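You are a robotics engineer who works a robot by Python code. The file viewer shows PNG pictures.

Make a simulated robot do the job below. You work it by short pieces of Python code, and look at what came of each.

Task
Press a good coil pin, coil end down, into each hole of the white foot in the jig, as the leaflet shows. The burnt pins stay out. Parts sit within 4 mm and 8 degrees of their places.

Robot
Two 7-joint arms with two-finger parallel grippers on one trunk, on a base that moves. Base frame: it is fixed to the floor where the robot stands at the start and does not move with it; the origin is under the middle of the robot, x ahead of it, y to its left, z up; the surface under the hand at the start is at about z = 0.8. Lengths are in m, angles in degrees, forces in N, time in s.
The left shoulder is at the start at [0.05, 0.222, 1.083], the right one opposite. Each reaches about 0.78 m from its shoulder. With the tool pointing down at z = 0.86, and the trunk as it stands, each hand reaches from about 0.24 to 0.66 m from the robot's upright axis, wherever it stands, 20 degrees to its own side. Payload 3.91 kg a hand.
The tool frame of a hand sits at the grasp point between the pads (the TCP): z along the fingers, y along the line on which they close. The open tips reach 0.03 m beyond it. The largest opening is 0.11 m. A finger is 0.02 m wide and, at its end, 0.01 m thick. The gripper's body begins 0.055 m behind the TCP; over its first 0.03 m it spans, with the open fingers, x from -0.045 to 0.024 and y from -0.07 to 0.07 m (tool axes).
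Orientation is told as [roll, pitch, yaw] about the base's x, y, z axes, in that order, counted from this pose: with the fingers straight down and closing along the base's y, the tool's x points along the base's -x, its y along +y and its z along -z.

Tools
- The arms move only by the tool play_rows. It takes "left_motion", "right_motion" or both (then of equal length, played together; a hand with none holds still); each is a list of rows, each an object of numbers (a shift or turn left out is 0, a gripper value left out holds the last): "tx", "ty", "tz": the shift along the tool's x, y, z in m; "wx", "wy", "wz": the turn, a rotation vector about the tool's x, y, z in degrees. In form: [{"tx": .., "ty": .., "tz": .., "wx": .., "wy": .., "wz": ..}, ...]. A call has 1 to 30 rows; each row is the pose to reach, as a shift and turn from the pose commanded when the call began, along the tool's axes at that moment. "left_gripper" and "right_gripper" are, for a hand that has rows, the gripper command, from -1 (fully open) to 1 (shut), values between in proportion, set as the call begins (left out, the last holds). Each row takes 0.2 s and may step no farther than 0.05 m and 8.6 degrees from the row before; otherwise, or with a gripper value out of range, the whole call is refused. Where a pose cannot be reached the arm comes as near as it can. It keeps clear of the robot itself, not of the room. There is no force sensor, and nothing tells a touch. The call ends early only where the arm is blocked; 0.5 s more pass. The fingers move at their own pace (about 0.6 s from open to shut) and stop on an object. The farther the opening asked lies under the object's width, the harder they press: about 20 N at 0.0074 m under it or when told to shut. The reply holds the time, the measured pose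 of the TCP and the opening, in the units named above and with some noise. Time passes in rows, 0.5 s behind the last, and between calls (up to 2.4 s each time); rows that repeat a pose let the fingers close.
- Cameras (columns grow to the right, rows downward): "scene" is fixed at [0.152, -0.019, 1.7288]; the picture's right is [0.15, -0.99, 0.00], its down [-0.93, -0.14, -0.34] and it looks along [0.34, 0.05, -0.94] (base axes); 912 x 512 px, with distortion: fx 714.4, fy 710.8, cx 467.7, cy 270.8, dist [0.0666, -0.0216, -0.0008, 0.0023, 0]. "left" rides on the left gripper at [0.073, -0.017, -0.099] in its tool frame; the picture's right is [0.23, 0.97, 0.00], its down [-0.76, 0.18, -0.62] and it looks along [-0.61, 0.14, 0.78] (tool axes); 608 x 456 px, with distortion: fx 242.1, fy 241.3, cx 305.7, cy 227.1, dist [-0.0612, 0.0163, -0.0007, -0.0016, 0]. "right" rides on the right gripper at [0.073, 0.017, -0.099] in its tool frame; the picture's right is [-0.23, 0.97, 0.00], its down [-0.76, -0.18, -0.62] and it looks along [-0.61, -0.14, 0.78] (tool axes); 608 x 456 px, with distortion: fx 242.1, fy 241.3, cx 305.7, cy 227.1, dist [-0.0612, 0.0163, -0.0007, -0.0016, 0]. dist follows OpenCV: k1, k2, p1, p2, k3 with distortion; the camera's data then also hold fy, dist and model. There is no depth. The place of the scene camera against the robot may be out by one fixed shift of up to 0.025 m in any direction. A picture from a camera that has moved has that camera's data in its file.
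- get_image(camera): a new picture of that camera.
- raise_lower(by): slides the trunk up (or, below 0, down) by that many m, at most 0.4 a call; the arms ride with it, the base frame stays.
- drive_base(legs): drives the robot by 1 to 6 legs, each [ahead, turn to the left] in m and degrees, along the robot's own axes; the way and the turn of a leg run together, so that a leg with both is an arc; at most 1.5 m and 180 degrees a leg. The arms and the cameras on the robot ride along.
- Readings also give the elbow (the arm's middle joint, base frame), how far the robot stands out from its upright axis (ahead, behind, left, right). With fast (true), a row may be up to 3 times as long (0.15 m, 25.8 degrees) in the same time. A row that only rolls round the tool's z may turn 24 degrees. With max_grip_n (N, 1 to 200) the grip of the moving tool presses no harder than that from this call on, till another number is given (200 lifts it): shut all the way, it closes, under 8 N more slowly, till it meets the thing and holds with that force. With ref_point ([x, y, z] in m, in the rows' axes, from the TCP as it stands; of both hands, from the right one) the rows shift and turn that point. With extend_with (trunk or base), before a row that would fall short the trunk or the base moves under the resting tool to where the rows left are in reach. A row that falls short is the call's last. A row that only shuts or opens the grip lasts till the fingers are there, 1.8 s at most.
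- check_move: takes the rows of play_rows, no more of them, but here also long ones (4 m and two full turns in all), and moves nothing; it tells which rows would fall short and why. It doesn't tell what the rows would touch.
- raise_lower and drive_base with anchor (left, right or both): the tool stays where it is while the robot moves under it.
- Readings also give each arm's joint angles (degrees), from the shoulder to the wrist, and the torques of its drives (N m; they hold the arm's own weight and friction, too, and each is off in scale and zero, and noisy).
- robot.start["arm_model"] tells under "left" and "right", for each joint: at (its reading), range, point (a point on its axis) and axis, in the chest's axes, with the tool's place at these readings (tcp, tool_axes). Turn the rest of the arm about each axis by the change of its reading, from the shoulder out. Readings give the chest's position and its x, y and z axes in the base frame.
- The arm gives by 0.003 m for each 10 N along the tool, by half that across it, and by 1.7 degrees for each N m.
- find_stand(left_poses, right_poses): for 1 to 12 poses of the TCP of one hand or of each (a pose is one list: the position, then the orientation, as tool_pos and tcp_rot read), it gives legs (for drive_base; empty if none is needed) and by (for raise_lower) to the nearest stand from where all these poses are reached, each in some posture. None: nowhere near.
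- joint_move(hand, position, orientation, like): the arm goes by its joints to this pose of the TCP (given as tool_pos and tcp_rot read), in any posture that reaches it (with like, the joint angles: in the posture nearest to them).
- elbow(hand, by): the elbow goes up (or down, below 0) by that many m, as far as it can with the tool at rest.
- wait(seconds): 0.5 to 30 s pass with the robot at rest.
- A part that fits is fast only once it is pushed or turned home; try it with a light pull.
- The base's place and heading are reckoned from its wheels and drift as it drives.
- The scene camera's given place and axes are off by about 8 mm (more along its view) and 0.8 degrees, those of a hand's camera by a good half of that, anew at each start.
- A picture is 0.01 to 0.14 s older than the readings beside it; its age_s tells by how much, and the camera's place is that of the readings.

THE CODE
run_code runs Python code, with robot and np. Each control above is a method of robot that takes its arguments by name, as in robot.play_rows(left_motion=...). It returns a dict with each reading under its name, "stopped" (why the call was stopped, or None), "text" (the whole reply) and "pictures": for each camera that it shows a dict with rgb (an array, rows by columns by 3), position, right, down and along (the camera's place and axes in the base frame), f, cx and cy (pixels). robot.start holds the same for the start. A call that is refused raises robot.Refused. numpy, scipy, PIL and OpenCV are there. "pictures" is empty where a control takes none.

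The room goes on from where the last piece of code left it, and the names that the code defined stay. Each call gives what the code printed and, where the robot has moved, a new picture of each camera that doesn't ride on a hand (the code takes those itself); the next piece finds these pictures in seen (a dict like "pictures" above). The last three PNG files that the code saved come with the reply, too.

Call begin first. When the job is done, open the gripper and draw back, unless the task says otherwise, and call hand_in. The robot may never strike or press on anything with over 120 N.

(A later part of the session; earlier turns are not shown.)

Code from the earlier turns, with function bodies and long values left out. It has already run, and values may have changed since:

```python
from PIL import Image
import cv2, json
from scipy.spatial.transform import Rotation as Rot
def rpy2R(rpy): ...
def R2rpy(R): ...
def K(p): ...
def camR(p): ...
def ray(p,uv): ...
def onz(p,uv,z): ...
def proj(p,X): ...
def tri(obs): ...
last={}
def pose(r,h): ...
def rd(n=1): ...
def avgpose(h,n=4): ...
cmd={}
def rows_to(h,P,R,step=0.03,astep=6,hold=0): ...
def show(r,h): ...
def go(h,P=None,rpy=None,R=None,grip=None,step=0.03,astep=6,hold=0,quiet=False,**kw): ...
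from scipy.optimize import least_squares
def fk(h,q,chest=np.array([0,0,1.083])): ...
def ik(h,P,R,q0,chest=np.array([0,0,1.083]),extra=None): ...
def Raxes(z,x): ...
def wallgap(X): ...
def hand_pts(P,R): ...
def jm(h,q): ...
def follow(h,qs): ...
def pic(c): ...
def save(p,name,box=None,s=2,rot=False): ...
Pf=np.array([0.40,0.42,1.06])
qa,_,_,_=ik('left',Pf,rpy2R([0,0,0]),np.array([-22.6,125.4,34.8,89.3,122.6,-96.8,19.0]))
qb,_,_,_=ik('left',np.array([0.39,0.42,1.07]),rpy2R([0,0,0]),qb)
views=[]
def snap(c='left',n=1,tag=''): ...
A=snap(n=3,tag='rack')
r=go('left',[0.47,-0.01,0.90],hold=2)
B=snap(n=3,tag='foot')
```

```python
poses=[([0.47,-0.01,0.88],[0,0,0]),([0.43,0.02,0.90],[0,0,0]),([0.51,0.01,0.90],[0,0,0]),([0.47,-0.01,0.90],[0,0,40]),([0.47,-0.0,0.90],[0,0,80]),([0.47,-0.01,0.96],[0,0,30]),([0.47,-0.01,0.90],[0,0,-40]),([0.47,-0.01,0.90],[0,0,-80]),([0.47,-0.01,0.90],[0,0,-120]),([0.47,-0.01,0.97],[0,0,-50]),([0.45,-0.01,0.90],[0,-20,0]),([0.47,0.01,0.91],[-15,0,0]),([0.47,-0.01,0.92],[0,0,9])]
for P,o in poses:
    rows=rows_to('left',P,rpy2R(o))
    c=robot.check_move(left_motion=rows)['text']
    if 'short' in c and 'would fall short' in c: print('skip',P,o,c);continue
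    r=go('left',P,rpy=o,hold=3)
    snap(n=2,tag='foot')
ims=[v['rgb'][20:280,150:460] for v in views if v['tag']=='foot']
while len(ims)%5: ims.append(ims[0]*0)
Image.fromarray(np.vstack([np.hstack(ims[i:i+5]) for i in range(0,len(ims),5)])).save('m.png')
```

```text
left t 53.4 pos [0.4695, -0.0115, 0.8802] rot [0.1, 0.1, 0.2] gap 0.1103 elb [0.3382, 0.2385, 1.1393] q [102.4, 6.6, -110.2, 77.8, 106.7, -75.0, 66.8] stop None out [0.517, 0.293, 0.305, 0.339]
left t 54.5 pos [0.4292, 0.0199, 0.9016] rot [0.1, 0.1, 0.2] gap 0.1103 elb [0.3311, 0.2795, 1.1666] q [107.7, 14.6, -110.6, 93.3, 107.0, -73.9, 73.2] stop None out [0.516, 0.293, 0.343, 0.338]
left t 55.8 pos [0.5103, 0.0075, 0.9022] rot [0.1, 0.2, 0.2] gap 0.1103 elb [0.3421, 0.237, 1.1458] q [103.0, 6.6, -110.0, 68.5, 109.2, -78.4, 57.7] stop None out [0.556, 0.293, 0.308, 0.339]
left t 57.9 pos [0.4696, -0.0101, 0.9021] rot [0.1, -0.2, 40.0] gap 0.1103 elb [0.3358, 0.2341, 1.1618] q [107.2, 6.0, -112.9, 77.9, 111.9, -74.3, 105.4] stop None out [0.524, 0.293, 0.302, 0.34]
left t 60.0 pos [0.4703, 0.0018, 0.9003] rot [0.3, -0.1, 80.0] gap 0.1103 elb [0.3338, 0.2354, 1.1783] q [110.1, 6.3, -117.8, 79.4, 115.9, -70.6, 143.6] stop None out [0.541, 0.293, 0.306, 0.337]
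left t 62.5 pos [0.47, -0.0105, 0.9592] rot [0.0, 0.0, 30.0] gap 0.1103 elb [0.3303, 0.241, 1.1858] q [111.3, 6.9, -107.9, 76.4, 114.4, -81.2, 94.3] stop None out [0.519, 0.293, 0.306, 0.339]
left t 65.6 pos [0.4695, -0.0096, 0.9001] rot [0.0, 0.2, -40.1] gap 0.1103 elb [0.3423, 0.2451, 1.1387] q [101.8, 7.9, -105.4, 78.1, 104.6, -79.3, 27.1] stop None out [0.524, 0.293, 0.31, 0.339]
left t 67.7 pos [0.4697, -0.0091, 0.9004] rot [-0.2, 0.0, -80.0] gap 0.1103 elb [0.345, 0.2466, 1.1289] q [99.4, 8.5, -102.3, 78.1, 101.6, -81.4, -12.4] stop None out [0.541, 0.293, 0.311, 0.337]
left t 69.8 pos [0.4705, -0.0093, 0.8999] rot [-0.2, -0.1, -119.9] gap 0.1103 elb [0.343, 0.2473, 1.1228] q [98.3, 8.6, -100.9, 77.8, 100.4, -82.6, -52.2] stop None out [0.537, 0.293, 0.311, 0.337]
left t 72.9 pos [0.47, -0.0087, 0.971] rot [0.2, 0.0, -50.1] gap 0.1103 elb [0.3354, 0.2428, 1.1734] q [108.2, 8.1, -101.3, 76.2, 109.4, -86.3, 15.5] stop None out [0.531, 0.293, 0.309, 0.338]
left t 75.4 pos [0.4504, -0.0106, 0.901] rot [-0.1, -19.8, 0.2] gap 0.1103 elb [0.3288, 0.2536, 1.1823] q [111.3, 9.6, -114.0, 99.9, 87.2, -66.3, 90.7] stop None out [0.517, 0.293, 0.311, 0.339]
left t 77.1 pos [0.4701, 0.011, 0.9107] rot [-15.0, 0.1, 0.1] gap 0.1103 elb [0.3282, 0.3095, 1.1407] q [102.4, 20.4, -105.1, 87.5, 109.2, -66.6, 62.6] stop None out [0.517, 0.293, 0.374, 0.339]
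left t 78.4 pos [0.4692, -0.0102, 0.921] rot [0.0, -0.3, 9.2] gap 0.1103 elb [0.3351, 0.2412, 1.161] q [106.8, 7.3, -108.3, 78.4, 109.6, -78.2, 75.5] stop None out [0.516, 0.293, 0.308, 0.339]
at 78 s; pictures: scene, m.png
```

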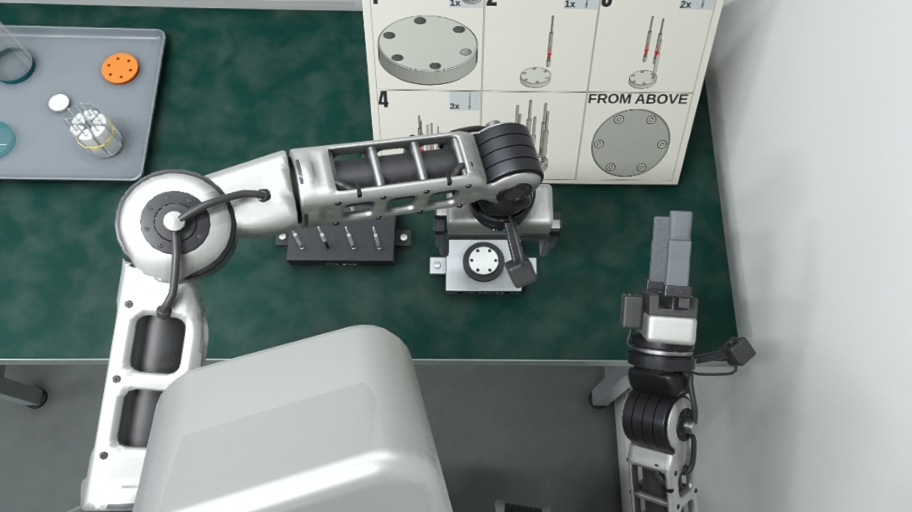

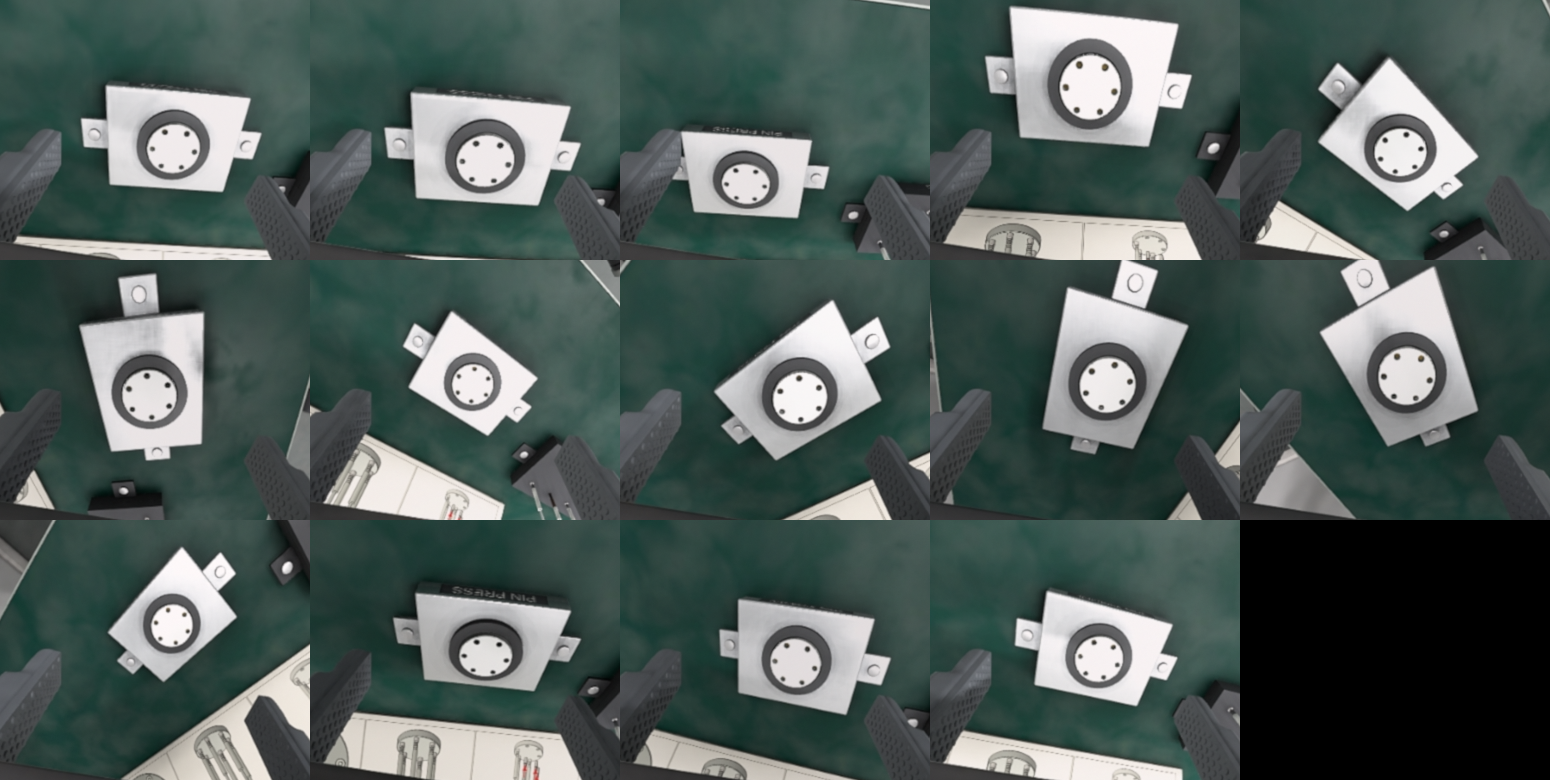

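```python
from scipy import ndimage as ndi
from scipy.special import erf
def gray(p): return p['img'].mean(2) if 'img' in p else p['rgb'].astype(float).mean(2)
def find_holes(p,c0):
    g=gray(p);u=proj(p,c0)[0]
    m=g>0.75*np.median(g[int(u[1])-3:int(u[1])+4,int(u[0])-3:int(u[0])+4])
    lab,_=ndi.label(m);d=lab==lab[int(u[1]),int(u[0])]
    cs,_=cv2.findContours(d.astype(np.uint8),cv2.RETR_EXTERNAL,cv2.CHAIN_APPROX_NONE)
    hull=cv2.convexHull(cs[0]);f=np.zeros(g.shape,np.uint8);cv2.fillConvexPoly(f,hull,1)
    f=ndi.binary_erosion(f,iterations=2)
    gs=ndi.gaussian_filter(g,0.7);mn=(gs==ndi.minimum_filter(gs,5))&f&(gs<0.8*np.median(g[d]))
    ys,xs=np.nonzero(mn);o=np.argsort(gs[ys,xs])[:6]
    return np.c_[xs[o],ys[o]].astype(float)
fv=[v for v in views if v['tag']=='foot']
c0=np.array([0.472,-0.008,0.825])
def refine_blob(g,uv,rad=3.2):
    uv=np.array(uv,float)
    for it in range(8):
        y,x=np.mgrid[int(uv[1])-6:int(uv[1])+8,int(uv[0])-6:int(uv[0])+8]
        sub=g[y,x];w=np.clip(rad+.5-np.hypot(x-uv[0],y-uv[1]),0,1)
        wh=np.percentile(sub,90);mn=sub[w>0].min()
        d=np.clip(wh-0.25*(wh-mn)-sub,0,0.6*(wh-mn))*w
        uv=np.array([(d*x).sum(),(d*y).sum()])/d.sum()
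    return uv
for v in fv:
    h=find_holes(v,c0);g=gray(v)
    h=np.array([refine_blob(g,x) for x in h])
    W=np.array([onz(v,x,.825) for x in h]);c=W.mean(0)
    ang=np.degrees(np.arctan2(W[:,1]-c[1],W[:,0]-c[0]))
    k=np.round((ang-(-81))/60).astype(int)%6
    v['holes']={int(i):x for i,x in zip(k,h)}
    print(len(v['holes']),c,np.linalg.norm(W-c,axis=1).mean().round(4),np.mean((ang+81+30)%60-30).round(1))
def corr(p,d):
    q=dict(p);R=camR(p);q['position']=np.array(p['position'])+R@(np.array(d[:3])/1000)
    R=R@Rot.from_rotvec(np.radians(d[3:6])).as_matrix();q['right'],q['down'],q['along']=R.T;return q
def holesW(f):
    a=np.radians(f[3]+60*np.arange(6));return np.c_[f[0]+f[4]*np.cos(a),f[1]+f[4]*np.sin(a),np.full(6,f[2])]/1000
def res(x):
    H=holesW(x[6:]);e=[]
    for v in fv:
        U=proj(corr(v,x[:6]),H)
        for i,u in v['holes'].items(): e+=list(U[i]-u)
    return np.r_[e,x[:3]/5*.2,x[3:6]/.5*.2]
s=least_squares(res,np.r_[np.zeros(6),472,-8,825,-81,15.])
print(s.x);e=res(s.x)[:-6].reshape(-1,6,2);print(e.mean(1).round(2),(e-e.mean(1,keepdims=True)).std())
print(np.sqrt(np.diag(np.linalg.inv(s.jac.T@s.jac)))*0.3)
```

```text
6 [0.4733 0.0042 0.825 ] 0.0165 -0.4
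6 [0.4744 0.0046 0.825 ] 0.0166 -0.4
6 [0.4759 0.0018 0.825 ] 0.0166 -0.3
6 [0.4728 0.0039 0.825 ] 0.0165 -0.6
6 [0.473  0.0016 0.825 ] 0.0165 -0.5
6 [ 0.4747 -0.0029  0.825 ] 0.0166 -0.4
6 [0.4736 0.0007 0.825 ] 0.0163 -0.6
6 [0.4754 0.0078 0.825 ] 0.0166 -0.5
6 [0.4795 0.007  0.825 ] 0.0165 -0.5
6 [0.4822 0.0044 0.825 ] 0.0166 -0.5
6 [0.4742 0.0071 0.825 ] 0.0163 -0.4
6 [0.4712 0.0048 0.825 ] 0.0164 -0.5
6 [0.4721 0.0047 0.825 ] 0.0164 -0.5
6 [0.4725 0.004  0.825 ] 0.0165 -0.6
[ -6.5461  -2.2335  10.7672  -0.5458   1.0248   0.2794 477.5972   1.7637 822.8115 -81.2165  15.9205]
[[ 0.32  0.4 ]
 [ 0.81 -0.32]
 [ 1.59 -0.59]
 [ 0.5  -1.3 ]
 [-0.44 -0.42]
 [-0.33  0.96]
 [ 0.34 -1.06]
 [-0.81  1.32]
 [ 0.05  0.16]
 [-0.08 -0.58]
 [ 0.22  0.76]
 [-0.91 -0.2 ]
 [-0.12  1.04]
 [-1.12 -0.04]] 0.10114525684495987
[0.2338 0.2729 0.297  0.0666 0.0741 0.0748 0.0373 0.0384 0.2429 0.1227 0.0337]
at 78 s; pictures: none, as the robot has not moved
```

```python
# nominal mount from picture + reading
def mount(v,h='left'):
    P,R=pose(v['read'],h);return R.T@(v['position']-P),R.T@camR(v)
ms=[mount(v) for v in fv]
mt=np.mean([m[0] for m in ms],0);mR=Rot.from_matrix([m[1] for m in ms]).mean().as_matrix()
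print(mt,mR,np.std([m[0] for m in ms],0))
def withpose(v,P,R):
    q=dict(v);q['position']=P+R@mt;q['right'],q['down'],q['along']=(R@mR).T;return q
def fit(getv,x0extra=[],prior=None,verbose=True):
    def res(x):
        H=holesW(x[6:11]);e=[]
        for v in fv:
            U=proj(corr(getv(v,x[11:]),x[:6]),H)
            for i,u in v['holes'].items(): e+=list(U[i]-u)
        return np.r_[e,x[:3]/5*.5,x[3:6]/.5*.5,x[11:]*(prior if prior is not None else 0)]
    s=least_squares(res,np.r_[np.zeros(6),472,-8,825,-81,15.,x0extra])
    e=res(s.x)[:len(fv)*12].reshape(-1,6,2);print(s.x,'rms',e.std())
    if verbose: print(e.mean(1).round(2).T)
    return s
print('cmd');fit(lambda v,x:withpose(v,*v['cmd']))
print('read');fit(lambda v,x:v)
print('fk');fit(lambda v,x:withpose(v,*fk('left',v['read']['left_joint angles'],np.array(v['read']['chest position']))[:2]))
for v in fv:
    P,R,_=fk('left',v['read']['left_joint angles'],np.array(v['read']['chest position']));Pr,Rr=pose(v['read'],'left')
    print((P-Pr)*1000,(Pr-v['cmd'][0])*1000,Rot.from_matrix(R@Rr.T).as_rotvec(degrees=True).round(2),v['read']['chest position'],v['read']['robot x, y, heading'])
```

```text
[ 0.0735 -0.0168 -0.0998] [[ 0.2265 -0.7613 -0.6076]
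 [ 0.974   0.1772  0.141 ]
 [ 0.0003 -0.6237  0.7816]] [0.001  0.0009 0.0008]
cmd
[ -6.8706  -0.436    6.1044  -0.7794   0.9152   0.4163 478.1149   1.5919 825.1491 -81.4586  16.1255] rms 0.48563541357147844
[[-0.54 -0.4   0.14 -0.21  0.66  0.2  -1.16 -0.34  0.06  0.46  1.07 -0.22  0.29  0.02]
 [-0.51 -0.32 -0.14 -0.4   0.34  0.75 -0.27 -0.54 -0.34  0.28  0.18  0.32  0.65  0.05]]
read
[ -6.3611  -2.1071  10.7015  -0.5223   0.9671   0.2723 477.5997   1.7607 822.8746 -81.2393  15.9215] rms 0.7419131483168118
[[ 0.32  0.78  1.62  0.46 -0.44 -0.33  0.39 -0.82  0.04 -0.09  0.28 -0.92 -0.13 -1.1 ]
 [ 0.39 -0.33 -0.59 -1.3  -0.43  0.95 -1.04  1.32  0.15 -0.59  0.79 -0.18  1.03 -0.03]]
fk
[ -4.1053  -1.3541   9.4035  -0.4278   0.3152  -0.0761 477.8874   1.3416 821.4106 -81.2977  16.135 ] rms 0.5316244336031474
[[ 0.61  0.33 -0.27 -0.01  0.99 -1.05 -0.45 -1.21  0.12  0.43  0.75  0.08  0.04 -0.35]
 [-0.93 -0.5   0.    0.05 -0.01  0.38 -0.02  0.72 -0.61  0.58 -0.02  0.12  0.21  0.02]]
[-0.0481 -0.6304  0.3837] [ 0.3 -1.1 -0.2] [ 0.03  0.01 -0.16] [0.0004, -0.0005, 1.0831] [-0.0003, -0.0012, -0.2]
[ 0.4486 -0.1734  0.0746] [-0.5 -1.5  0.2] [ 0.01  0.12 -0.14] [0.0005, -0.0005, 1.0831] [-0.0003, -0.0012, -0.2]
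[-0.4166 -0.6022 -0.4436] [-0.8 -0.1  1.6] [ 0.01  0.08 -0.12] [-0.0006, 0.0005, 1.084] [-0.0003, -0.0012, -0.2]
[-1.0019  1.221  -1.1533] [ 0.3 -2.5  2.2] [ 0.1  -0.01 -0.1 ] [0.0005, -0.0006, 1.0836] [-0.0003, -0.0012, -0.2]
[ 0.619  -1.1847 -1.3501] [-0.4 -0.1  2.1] [-0.    0.14  0.07] [0.0001, -0.0011, 1.0819] [-0.0003, -0.0012, -0.2]
[-0.7547 -2.8297  0.9311] [0.3 1.8 0.3] [-0.04 -0.11  0.02] [-0.0008, -0.0009, 1.086] [-0.0003, -0.0012, -0.2]
[ 0.0607 -0.0101  0.3847] [ 0.  -0.5 -0.8] [0.   0.02 0.07] [-0.0002, -0.0, 1.0832] [-0.0003, -0.0012, -0.2]
[-0.2527 -0.0273 -1.0345] [-0.5  0.4  0.1] [-0.14 -0.05 -0.03] [-0.0004, 0.0008, 1.0822] [-0.0003, -0.0012, -0.2]
[-0.1311 -1.3175 -0.9103] [-0.3  0.9  0.4] [-0.03 -0.07 -0.11] [-0.0003, -0.0003, 1.0843] [-0.0003, -0.0012, -0.2]
[-0.6043 -0.7764 -0.959 ] [ 0.5  0.7 -0.1] [ 0.06  0.09 -0.01] [-0.0003, -0.0003, 1.0844] [-0.0003, -0.0012, -0.2]
[-0.2069 -1.2057  0.2174] [0.  1.3 1. ] [-0.03  0.01 -0.07] [-0.0003, -0.0004, 1.0842] [-0.0003, -0.0012, -0.2]
[-1.8177 -0.2339 -0.8676] [ 0.4 -0.6  1. ] [ 0.   -0.05 -0.07] [-0.001, -0.0008, 1.0824] [-0.0003, -0.0012, -0.2]
[-0.3434 -0.3452 -0.1878] [0.1 1.  0.7] [ 0.02 -0.08  0.02] [-0.0006, 0.0002, 1.0836] [-0.0003, -0.0012, -0.2]
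[-0.895  -0.4771  0.8404] [-0.8 -0.2  1. ] [-0.01 -0.06 -0.11] [-0.0006, 0.0001, 1.0836] [-0.0003, -0.0012, -0.2]
at 78 s; pictures: none, as the robot has not moved
```

```python
sfit=fit(lambda v,x:withpose(v,*v['cmd']),verbose=False)
dL=sfit.x[:6];F=sfit.x[6:11]
def cal(v): return corr(withpose(v,*v['cmd']),dL)
r=go('left',[0.47,0.0,0.97],rpy=[0,0,0])
for P,o in [([0.47,0.14,0.95],[0,0,9]),([0.47,0.25,0.95],[0,0,9]),([0.52,0.2,0.95],[0,0,9]),([0.48,0.2,0.95],[0,0,60]),([0.48,0.2,0.95],[0,0,-45]),([0.41,0.19,0.95],[0,0,9]),([0.385,0.18,0.90],[0,-20,9])]:
    r=go('left',P,rpy=o,hold=3)
    snap(n=3,tag='rack')
save(views[-1],'a.png',(170,90,430,290),5);save(views[-2],'b.png',(170,90,430,290),5)
def obs_pose(az,beta,d,zc,pitch):
    cam=np.array([F[0]/1000-d*np.cos(np.radians(az)),F[1]/1000-d*np.sin(np.radians(az)),zc])
    a=np.radians(az-beta);p=np.radians(pitch)
    R=Raxes([np.cos(a)*np.cos(p),np.sin(a)*np.cos(p),-np.sin(p)],[np.sin(a),-np.cos(a),0])
    return cam-R@np.array([0.073,0.017,-0.099]),R
qR=np.array(last['r']['right_joint angles'])
for args in [(70,8,0.19,0.915,12),(70,12,0.19,0.915,0),(80,12,0.19,0.915,10),(60,8,0.19,0.915,12)]:
    P,R=obs_pose(*args)
    for ey in (-0.25,-0.30):
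        q,e,a,pts=ik('right',P,R,qR,extra=lambda q,pts:[(pts[3][1]-ey)*100])
        print(args,P,q.round(0),round(e,4),round(a,1),pts[3],pts[5],wallgap(pts[[3,5]]))
```

```text
[ -6.8706  -0.436    6.1044  -0.7794   0.9152   0.4163 478.1149   1.5919 825.1491 -81.4586  16.1255] rms 0.48563541357147844
left t 79.3 pos [0.4685, -0.0005, 0.9695] rot [-0.2, 0.1, 0.0] gap 0.1103 elb [0.332, 0.2538, 1.1832] q [110.6, 9.4, -104.8, 78.0, 112.5, -83.7, 64.7] stop None out [0.517, 0.293, 0.318, 0.337]
left t 81.0 pos [0.4695, 0.1419, 0.948] rot [-0.1, -0.2, 8.9] gap 0.1103 elb [0.2955, 0.3676, 1.1764] q [112.4, 32.8, -110.6, 93.7, 108.3, -81.0, 65.0] stop None out [0.516, 0.293, 0.438, 0.338]
left t 82.5 pos [0.4685, 0.2503, 0.9504] rot [-0.1, -0.2, 8.9] gap 0.1103 elb [0.2429, 0.4301, 1.1669] q [114.8, 48.4, -113.6, 95.6, 105.7, -83.9, 51.8] stop None out [0.517, 0.293, 0.504, 0.338]
left t 83.8 pos [0.5195, 0.1989, 0.9493] rot [0.0, 0.0, 8.9] gap 0.1103 elb [0.2963, 0.3769, 1.1622] q [109.9, 34.7, -110.7, 80.3, 107.7, -84.1, 50.6] stop None out [0.568, 0.293, 0.448, 0.338]
left t 86.3 pos [0.4802, 0.2, 0.9494] rot [0.0, -0.2, 59.8] gap 0.1103 elb [0.2719, 0.3943, 1.1805] q [116.2, 38.8, -116.8, 92.3, 109.9, -80.2, 106.8] stop None out [0.547, 0.293, 0.468, 0.338]
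left t 90.6 pos [0.4796, 0.2015, 0.9493] rot [-0.1, -0.1, -45.2] gap 0.1103 elb [0.2774, 0.4028, 1.1594] q [109.9, 41.1, -107.5, 92.5, 104.8, -85.2, 3.2] stop None out [0.537, 0.293, 0.474, 0.338]
left t 93.3 pos [0.4108, 0.1904, 0.9509] rot [0.0, 0.3, 9.1] gap 0.1103 elb [0.2481, 0.4267, 1.1751] q [117.1, 46.6, -112.3, 110.4, 106.8, -82.1, 68.1] stop None out [0.517, 0.293, 0.494, 0.339]
left t 94.8 pos [0.3856, 0.1795, 0.8993] rot [0.2, -20.1, 9.1] gap 0.1103 elb [0.2409, 0.432, 1.1666] q [115.7, 48.3, -119.3, 131.6, 75.5, -72.2, 93.6] stop None out [0.517, 0.293, 0.502, 0.339]
(70, 8, 0.19, 0.915, 12) [ 0.3958 -0.0541  0.911 ] [   1.    6.   -4.  129.   64.  -71. -132.] 0.0 0.0 [ 0.0728 -0.25    0.7869] [ 0.3085 -0.2181  0.9505] [0.1623 0.1565]
(70, 8, 0.19, 0.915, 12) [ 0.3958 -0.0541  0.911 ] [   2.   16.   -9.  129.   66.  -62. -127.] 0.0 0.0 [ 0.0785 -0.3     0.7965] [ 0.3085 -0.2181  0.9505] [0.1114 0.1565]
(70, 12, 0.19, 0.915, 0) [ 0.4037 -0.0543  0.932 ] [  -3.    6.   -5.  128.   71.  -58. -138.] 0.0 0.0 [ 0.0563 -0.25    0.7861] [ 0.3029 -0.2154  0.932 ] [0.165  0.1601]
(70, 12, 0.19, 0.915, 0) [ 0.4037 -0.0543  0.932 ] [  -1.   16.  -10.  128.   73.  -48. -134.] 0.0 0.0 [ 0.0631 -0.3     0.7953] [ 0.3029 -0.2154  0.932 ] [0.1139 0.1601]
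(80, 12, 0.19, 0.915, 10) [ 0.4151 -0.065   0.9146] [ 109.   48. -144.  120.   84.   30.  -93.] 0.0019 0.1 [ 0.253  -0.4342  1.1363] [ 0.346 -0.237  0.947] [-0.0507  0.1316]
(80, 12, 0.19, 0.915, 10) [ 0.4151 -0.065   0.9146] [ 109.   48. -144.  120.   84.   30.  -93.] 0.0014 0.1 [ 0.2524 -0.4347  1.1362] [ 0.3457 -0.2374  0.9472] [-0.0511  0.1312]
(60, 8, 0.19, 0.915, 12) [ 0.3874 -0.0389  0.911 ] [  -5.    6.  -12.  135.   47.  -61. -121.] 0.0 0.0 [ 0.0446 -0.25    0.7861] [ 0.2729 -0.1853  0.9505] [0.1668 0.195 ]
(60, 8, 0.19, 0.915, 12) [ 0.3874 -0.0389  0.911 ] [  -2.   16.  -17.  135.   47.  -53. -113.] 0.0 0.0 [ 0.0583 -0.3     0.7952] [ 0.2729 -0.1853  0.9505] [0.1147 0.195 ]
at 95 s; pictures: scene, a.png, b.png
```

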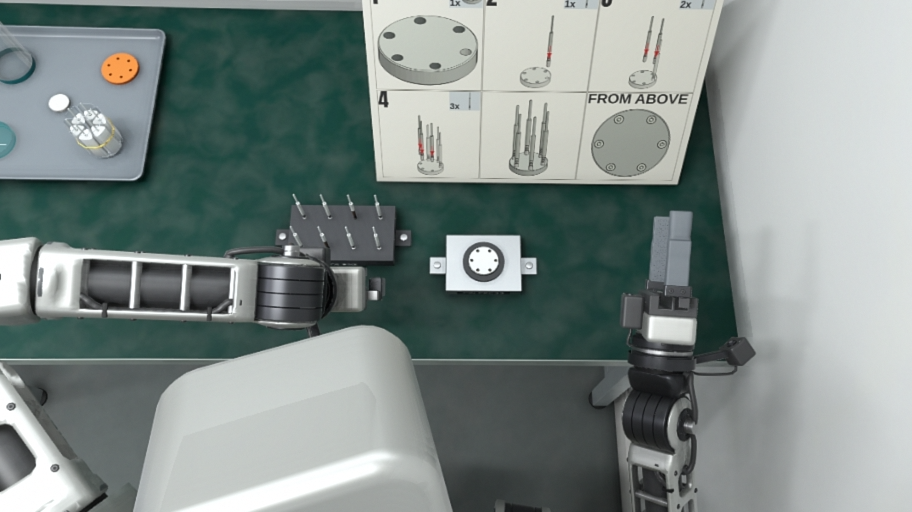

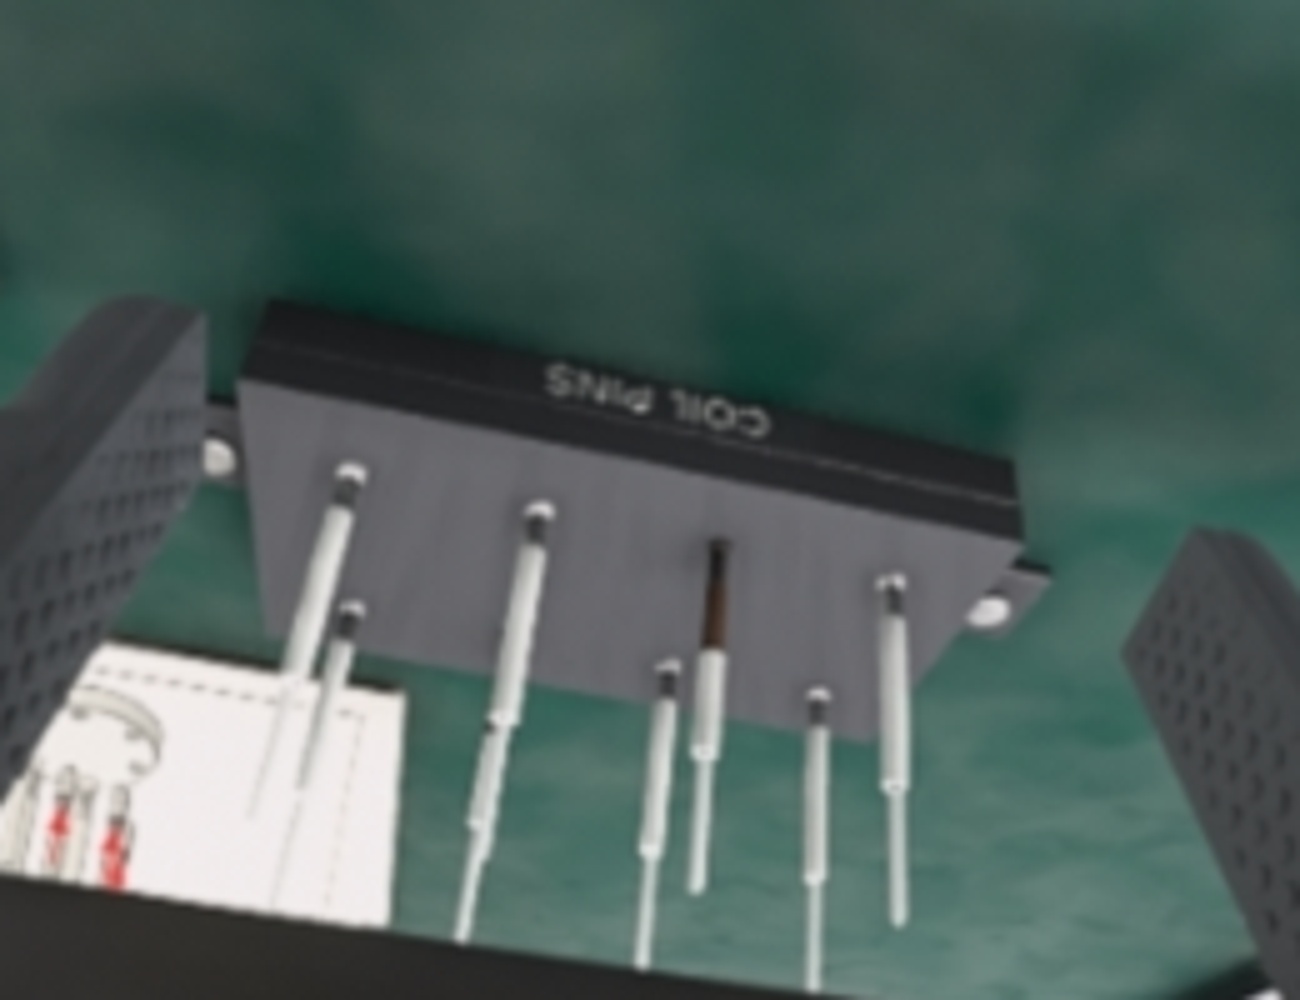

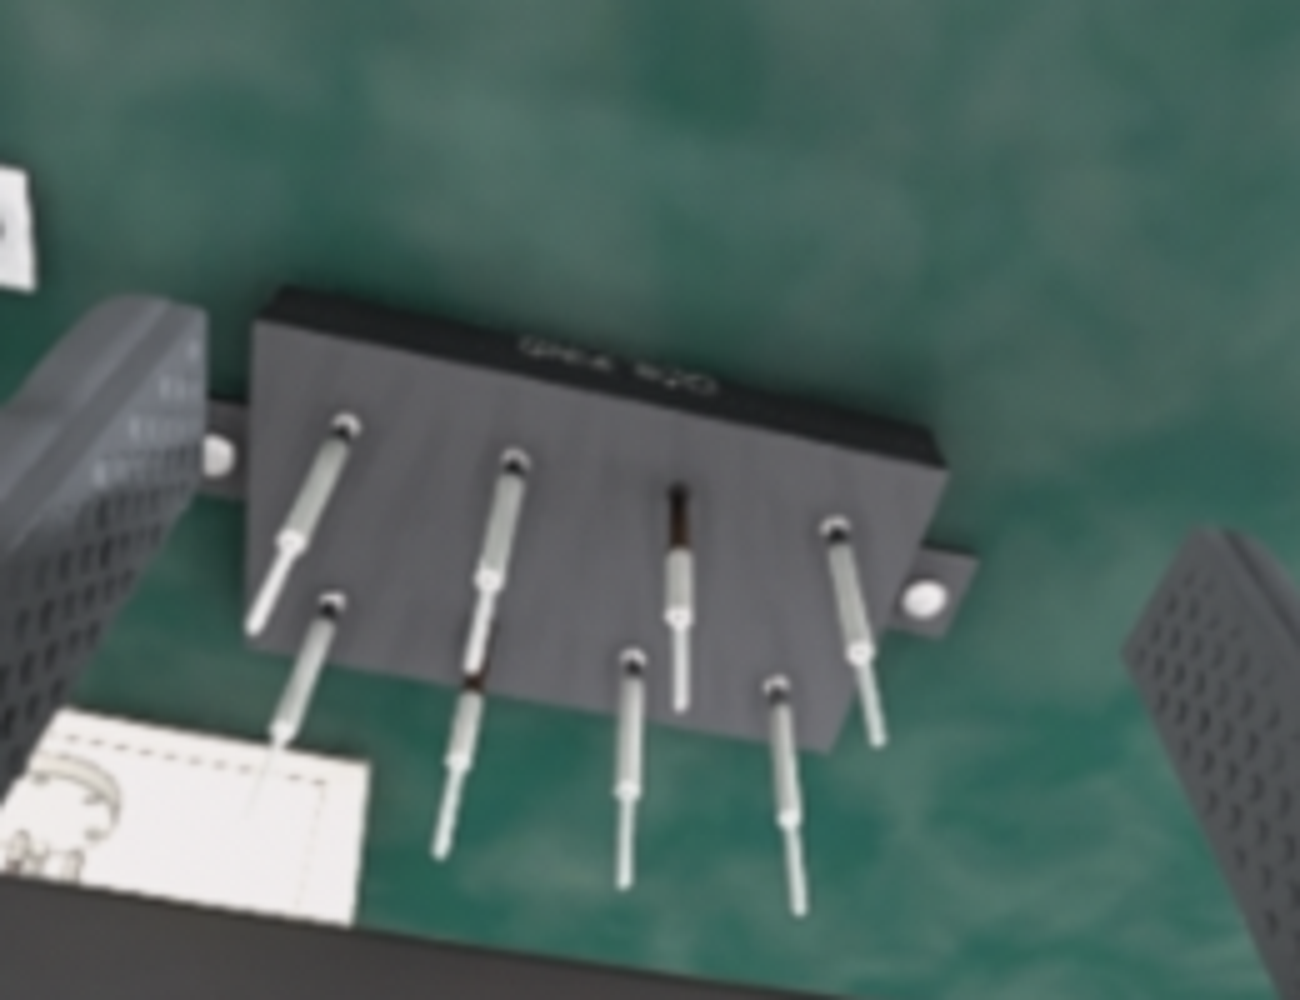

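```python
r=go('left',[0.40,0.22,0.98],rpy=[0,0,9])
P,R=obs_pose(70,8,0.19,0.915,12)
qT,e,a,pts=ik('right',P,R,np.array([1,10,-6,129,64,-66,-130.]),extra=lambda q,pts:[(pts[3][1]+0.27)*100])
qR=np.array(last['r']['right_joint angles'])
qM=np.array([-2,11,-7,130,45,-35,-120.])
path=[qR+(qM-qR)*s for s in np.linspace(0,1,6)[1:]]+[qM+(qT-qM)*s for s in np.linspace(0,1,6)[1:]]
def hand_pts(P,R):
    loc=[[0,0.02,0.03],[0,-0.02,0.03],[0.025,0.075,-0.055],[0.025,-0.075,-0.055],[-0.045,0.075,-0.055],[-0.045,-0.075,-0.055],[0.1,0,-0.1]]
    return P+np.array(loc)@R.T
for q in path:
    P,R,pts=fk('right',q);H=hand_pts(P,R);print(q.round(0),P,R[:,2].round(2),R[:,0].round(2),H[:,2].min().round(3),wallgap(H).min().round(3))
```

```text
left t 96.0 pos [0.4011, 0.2195, 0.9799] rot [-0.3, 0.1, 8.9] gap 0.1103 elb [0.2185, 0.4465, 1.1837] q [122.4, 52.1, -112.9, 111.8, 109.4, -86.1, 64.0] stop None out [0.517, 0.293, 0.515, 0.337]
[ -5.  12.  -8. 130. -20. -18. -67.] [ 0.4709 -0.1925  0.9847] [0.95 0.11 0.29] [ 0.08 -0.99  0.08] 0.894 0.06
[ -4.  12.  -8. 130.  -3. -23. -80.] [ 0.4752 -0.1816  0.9716] [0.96 0.17 0.2 ] [ 0.16 -0.99  0.07] 0.884 0.064
[ -3.  11.  -8. 130.  13. -27. -93.] [ 0.4749 -0.1633  0.9614] [0.95 0.27 0.13] [ 0.26 -0.96  0.06] 0.877 0.073
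[  -3.   11.   -7.  130.   29.  -31. -107.] [ 0.4686 -0.1395  0.9566] [0.91 0.4  0.09] [ 0.39 -0.92  0.07] 0.874 0.086
[  -2.   11.   -7.  130.   45.  -35. -120.] [ 0.4557 -0.1132  0.9591] [0.84 0.54 0.09] [ 0.54 -0.84  0.08] 0.876 0.104
[  -1.   11.   -7.  130.   49.  -41. -122.] [ 0.4493 -0.1001  0.9465] [0.79 0.61 0.01] [ 0.61 -0.79  0.07] 0.868 0.115
[  -1.   10.   -7.  129.   53.  -48. -124.] [ 0.4399 -0.0872  0.9353] [ 0.73  0.68 -0.06] [ 0.69 -0.73  0.05] 0.861 0.126
[  -0.   10.   -6.  129.   57.  -54. -126.] [ 0.4276 -0.0748  0.9256] [ 0.65  0.75 -0.12] [ 0.76 -0.65  0.03] 0.856 0.139
[   0.   10.   -6.  129.   61.  -61. -128.] [ 0.4128 -0.0637  0.9175] [ 0.56  0.81 -0.17] [ 0.82 -0.57  0.02] 0.852 0.152
[   1.   10.   -6.  129.   65.  -67. -130.] [ 0.3958 -0.0541  0.911 ] [ 0.46  0.86 -0.21] [ 0.88 -0.47  0.  ] 0.849 0.167
at 96 s; pictures: scene
```

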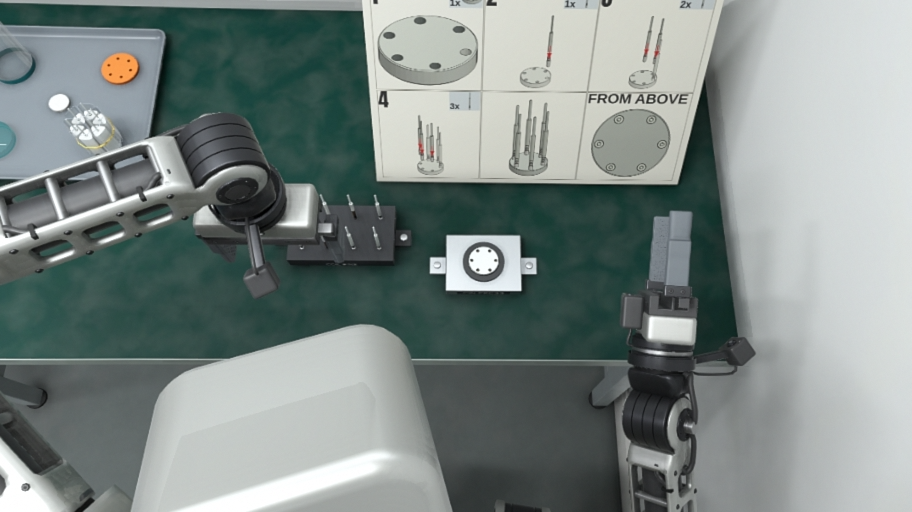

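```python
r=go('right',grip=0.93,hold=3)
for i,q in enumerate(path):
    P,R,pts=fk('right',q)
    r=go('right',P,R=R,hold=2,quiet=True)
    e=np.array(r['right_elbow']);g=wallgap(e)[0]-0.065
    print(e,round(g,3),r['right_joint angles'],r['stands out'])
    if i>=5: snap('right',n=2,tag='rfoot')
    if g<0.03 or r['stopped']: print('STOP');break
save(views[-1],'right.png');save(views[-1],'a.png',(280,0,500,170),6)
```

```text
right t 97.6 pos [0.4629, -0.1953, 0.9984] rot [-112.1, 6.4, 92.8] gap 0.004 elb [0.0422, -0.2814, 0.7884] q [-5.2, 12.2, -8.7, 129.7, -35.8, -14.3, -53.2] stop None out [0.496, 0.293, 0.515, 0.337]
[ 0.0539 -0.3054  0.7974] 0.045 [-3.8, 16.6, -11.2, 129.7, -31.0, -20.5, -52.2] [0.504, 0.293, 0.515, 0.362]
[ 0.0615 -0.3385  0.8056] 0.011 [-1.8, 23.0, -14.5, 129.9, -24.1, -25.5, -51.7] [0.508, 0.293, 0.515, 0.397]
STOP
at 99 s; pictures: scene, right.png, a.png
```

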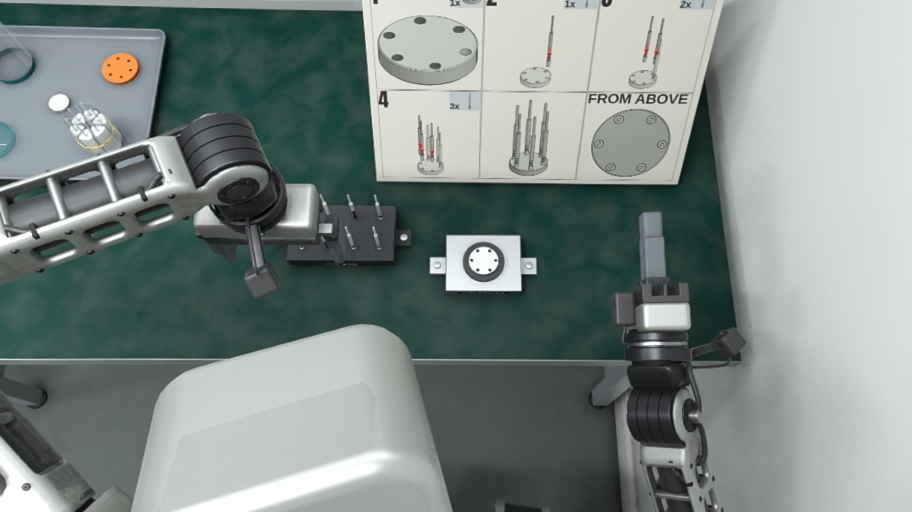

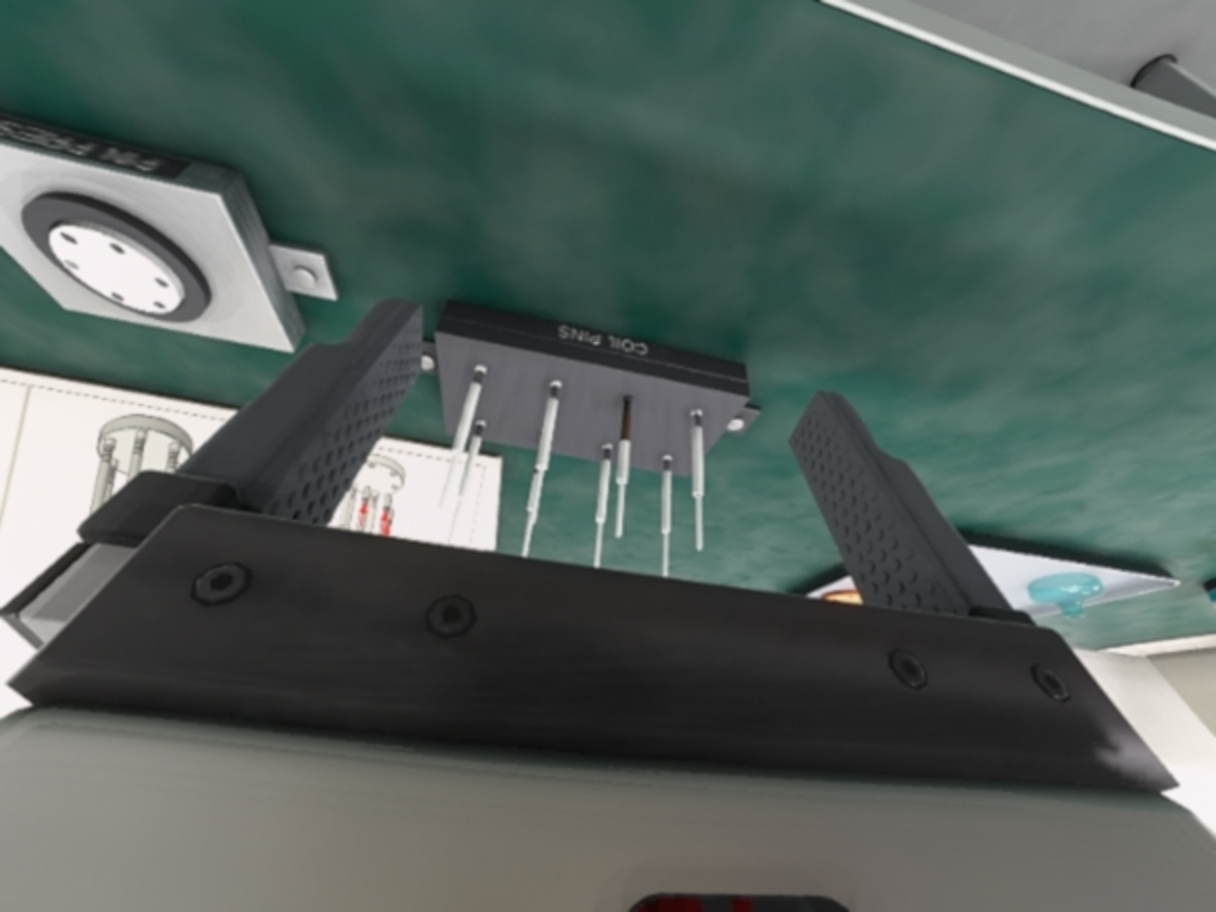

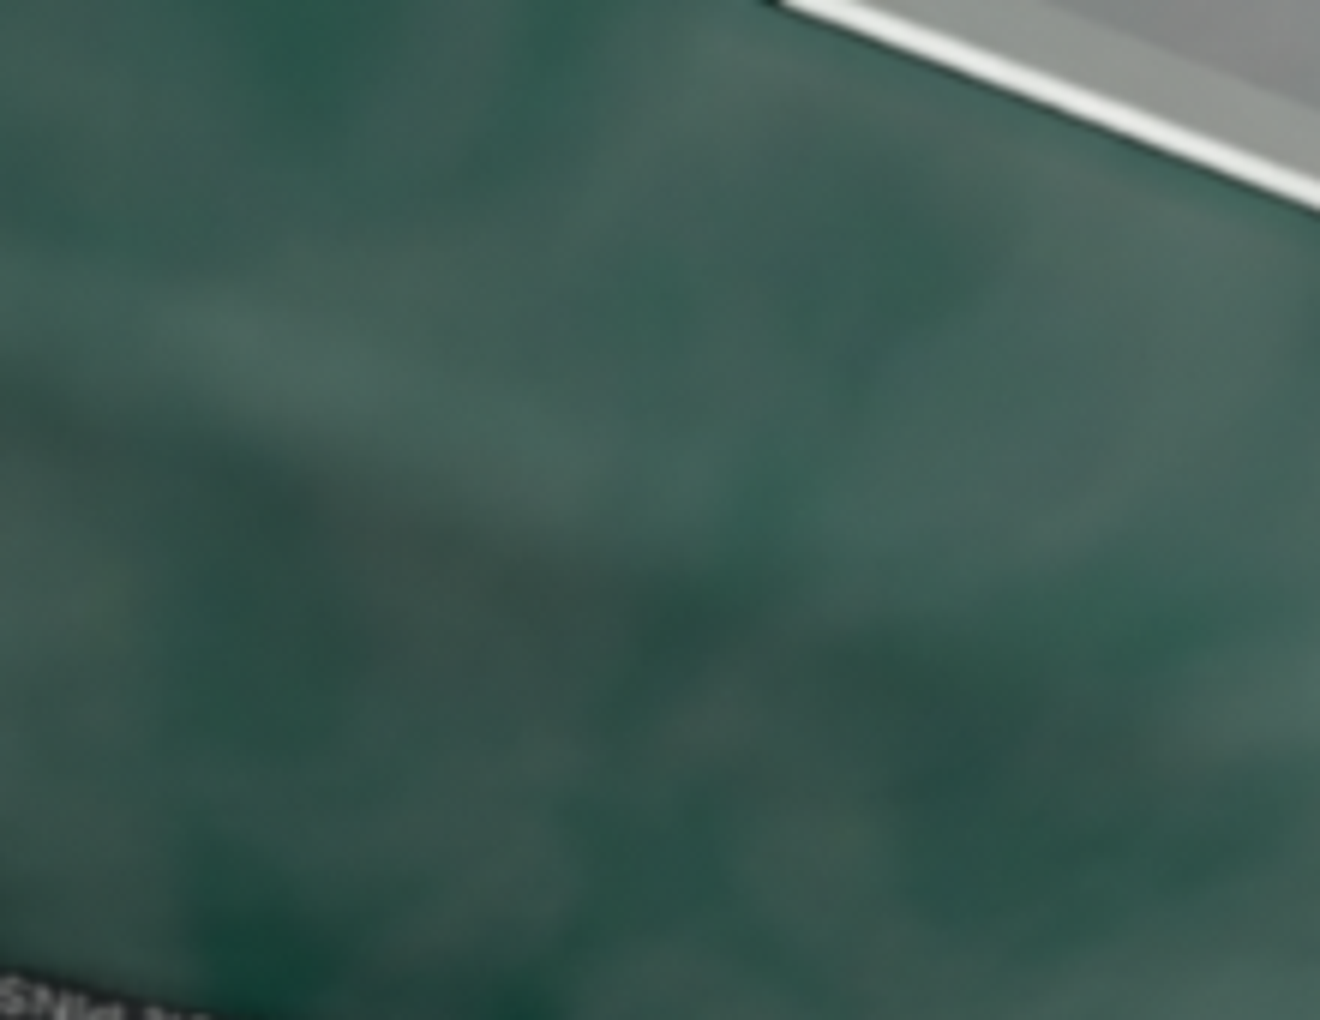

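```python
r=robot.elbow(hand='right',by=-0.04);last['r']=r;show(r,'right');print([l for l in r['text'].split('\n') if 'right' in l])
```

```text
right t 100.3 pos [0.4741, -0.1815, 0.9713] rot [-101.6, 4.0, 99.0] gap 0.004 elb [0.0504, -0.2726, 0.787] q [-4.2, 10.2, -7.1, 130.0, 0.0, -22.7, -84.3] stop None out [0.508, 0.293, 0.515, 0.326]
['right_tool_pos: [0.4741, -0.1815, 0.9713]', 'right_tcp_rot: [-101.6, 4.0, 99.0]', 'right_finger_gap: 0.004', 'right_joint angles: [-4.2, 10.2, -7.1, 130.0, 0.0, -22.7, -84.3]', 'right_joint torques: [4.65, 0.04, 1.06, 4.84, -0.06, 0.93, 0.2]', 'right_elbow: [0.0504, -0.2726, 0.787]', 'right hand out of reach, approached as far as the arm can: row 1']
at 100 s; pictures: scene
```

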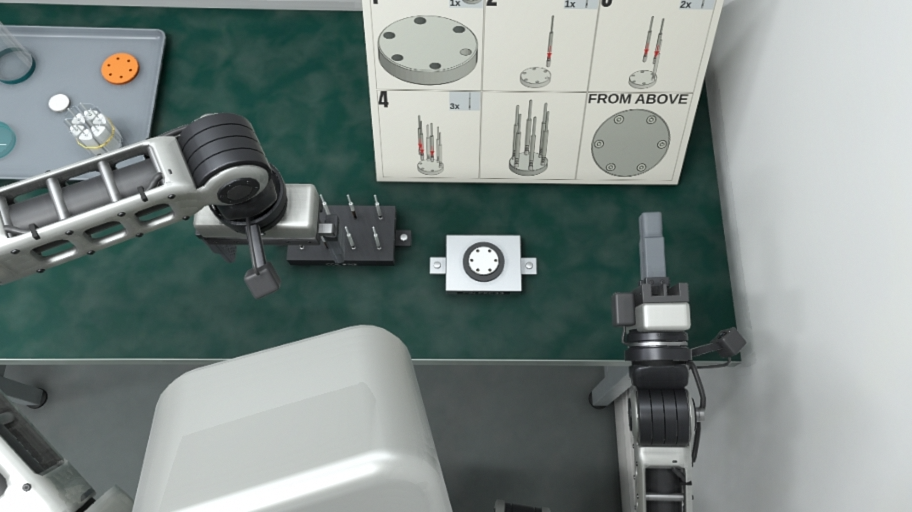

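```python
full=[]
for a,b in zip(path[1:-1],path[2:]): full+=[(a+b)/2,b]
for i,q in enumerate(full):
    P,R,pts=fk('right',q)
    r=go('right',P,R=R,quiet=True)
    e=np.array(r['right_elbow']);g=wallgap(e)[0]-0.065
    print(e,round(g,3),r['right_joint angles'],r['stands out'])
    if g<0.025 or r['stopped']: print('STOP');break
    if e[1]<-0.29:
        r=robot.elbow(hand='right',by=-0.04);last['r']=r;print('  ->',r['right_elbow'])
        if r['right_elbow'][1]<-0.305: print('STOP2');break
    if i>=7 and i%2: rd(1);snap('right',n=2,tag='rfoot')
save(views[-1],'right.png');save(views[-1],'a.png',(280,0,500,170),6)
```

```text
[ 0.0498 -0.2821  0.7901] 0.069 [-3.5, 12.6, -8.7, 129.7, 1.9, -24.3, -83.6] [0.509, 0.293, 0.515, 0.339]
[ 0.0604 -0.2999  0.7962] 0.049 [-2.5, 16.1, -10.3, 129.8, 5.1, -26.0, -82.6] [0.508, 0.293, 0.515, 0.359]
  -> [0.0543, -0.2791, 0.7907]
[ 0.0577 -0.297   0.7914] 0.053 [-2.3, 15.0, -9.4, 129.7, 16.0, -27.5, -92.5] [0.506, 0.293, 0.515, 0.353]
  -> [0.0498, -0.2677, 0.7861]
[ 0.0559 -0.2857  0.7912] 0.064 [-2.6, 12.7, -7.8, 129.8, 28.3, -29.8, -104.9] [0.501, 0.293, 0.515, 0.34]
[ 0.0608 -0.3006  0.7959] 0.049 [-1.7, 16.2, -10.1, 129.9, 31.7, -29.6, -104.7] [0.495, 0.293, 0.515, 0.36]
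  -> [0.0583, -0.2764, 0.7915]
[ 0.0644 -0.2946  0.797 ] 0.054 [-1.3, 15.4, -9.7, 129.8, 41.2, -31.5, -113.4] [0.488, 0.293, 0.515, 0.355]
  -> [0.0612, -0.2718, 0.79]
[ 0.061  -0.2852  0.7889] 0.064 [-1.7, 12.1, -7.6, 129.7, 46.6, -36.9, -119.8] [0.483, 0.293, 0.515, 0.336]
[ 0.0645 -0.2872  0.7918] 0.061 [-1.3, 13.2, -8.1, 129.5, 48.4, -39.1, -119.8] [0.48, 0.293, 0.515, 0.343]
[ 0.0621 -0.2948  0.7945] 0.054 [-0.9, 14.5, -9.0, 129.6, 49.5, -41.2, -119.0] [0.474, 0.293, 0.515, 0.35]
  -> [0.061, -0.2628, 0.7857]
[ 0.0644 -0.2731  0.7895] 0.076 [-1.1, 9.9, -6.4, 129.4, 52.9, -48.2, -124.7] [0.468, 0.293, 0.515, 0.324]
[ 0.0656 -0.2794  0.7901] 0.069 [-0.5, 11.4, -7.2, 129.1, 55.0, -50.0, -124.6] [0.462, 0.293, 0.515, 0.332]
[ 0.0682 -0.2834  0.7921] 0.065 [-0.1, 12.0, -7.4, 128.8, 57.3, -52.6, -125.2] [0.455, 0.293, 0.515, 0.336]
[ 0.0736 -0.2883  0.7965] 0.059 [0.3, 13.5, -8.2, 129.0, 59.1, -54.6, -124.9] [0.448, 0.293, 0.515, 0.344]
[ 0.0706 -0.2957  0.7955] 0.052 [0.9, 14.7, -9.0, 128.7, 61.3, -56.2, -125.1] [0.448, 0.293, 0.515, 0.352]
  -> [0.07, -0.2668, 0.79]
[ 0.0734 -0.269   0.7881] 0.078 [0.7, 9.3, -5.9, 128.8, 62.4, -64.7, -128.8] [0.448, 0.293, 0.515, 0.32]
[ 0.0754 -0.2724  0.7891] 0.075 [0.8, 10.6, -6.6, 128.8, 64.6, -66.2, -129.2] [0.448, 0.293, 0.515, 0.328]
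at 117 s; pictures: scene, right.png, a.png
```

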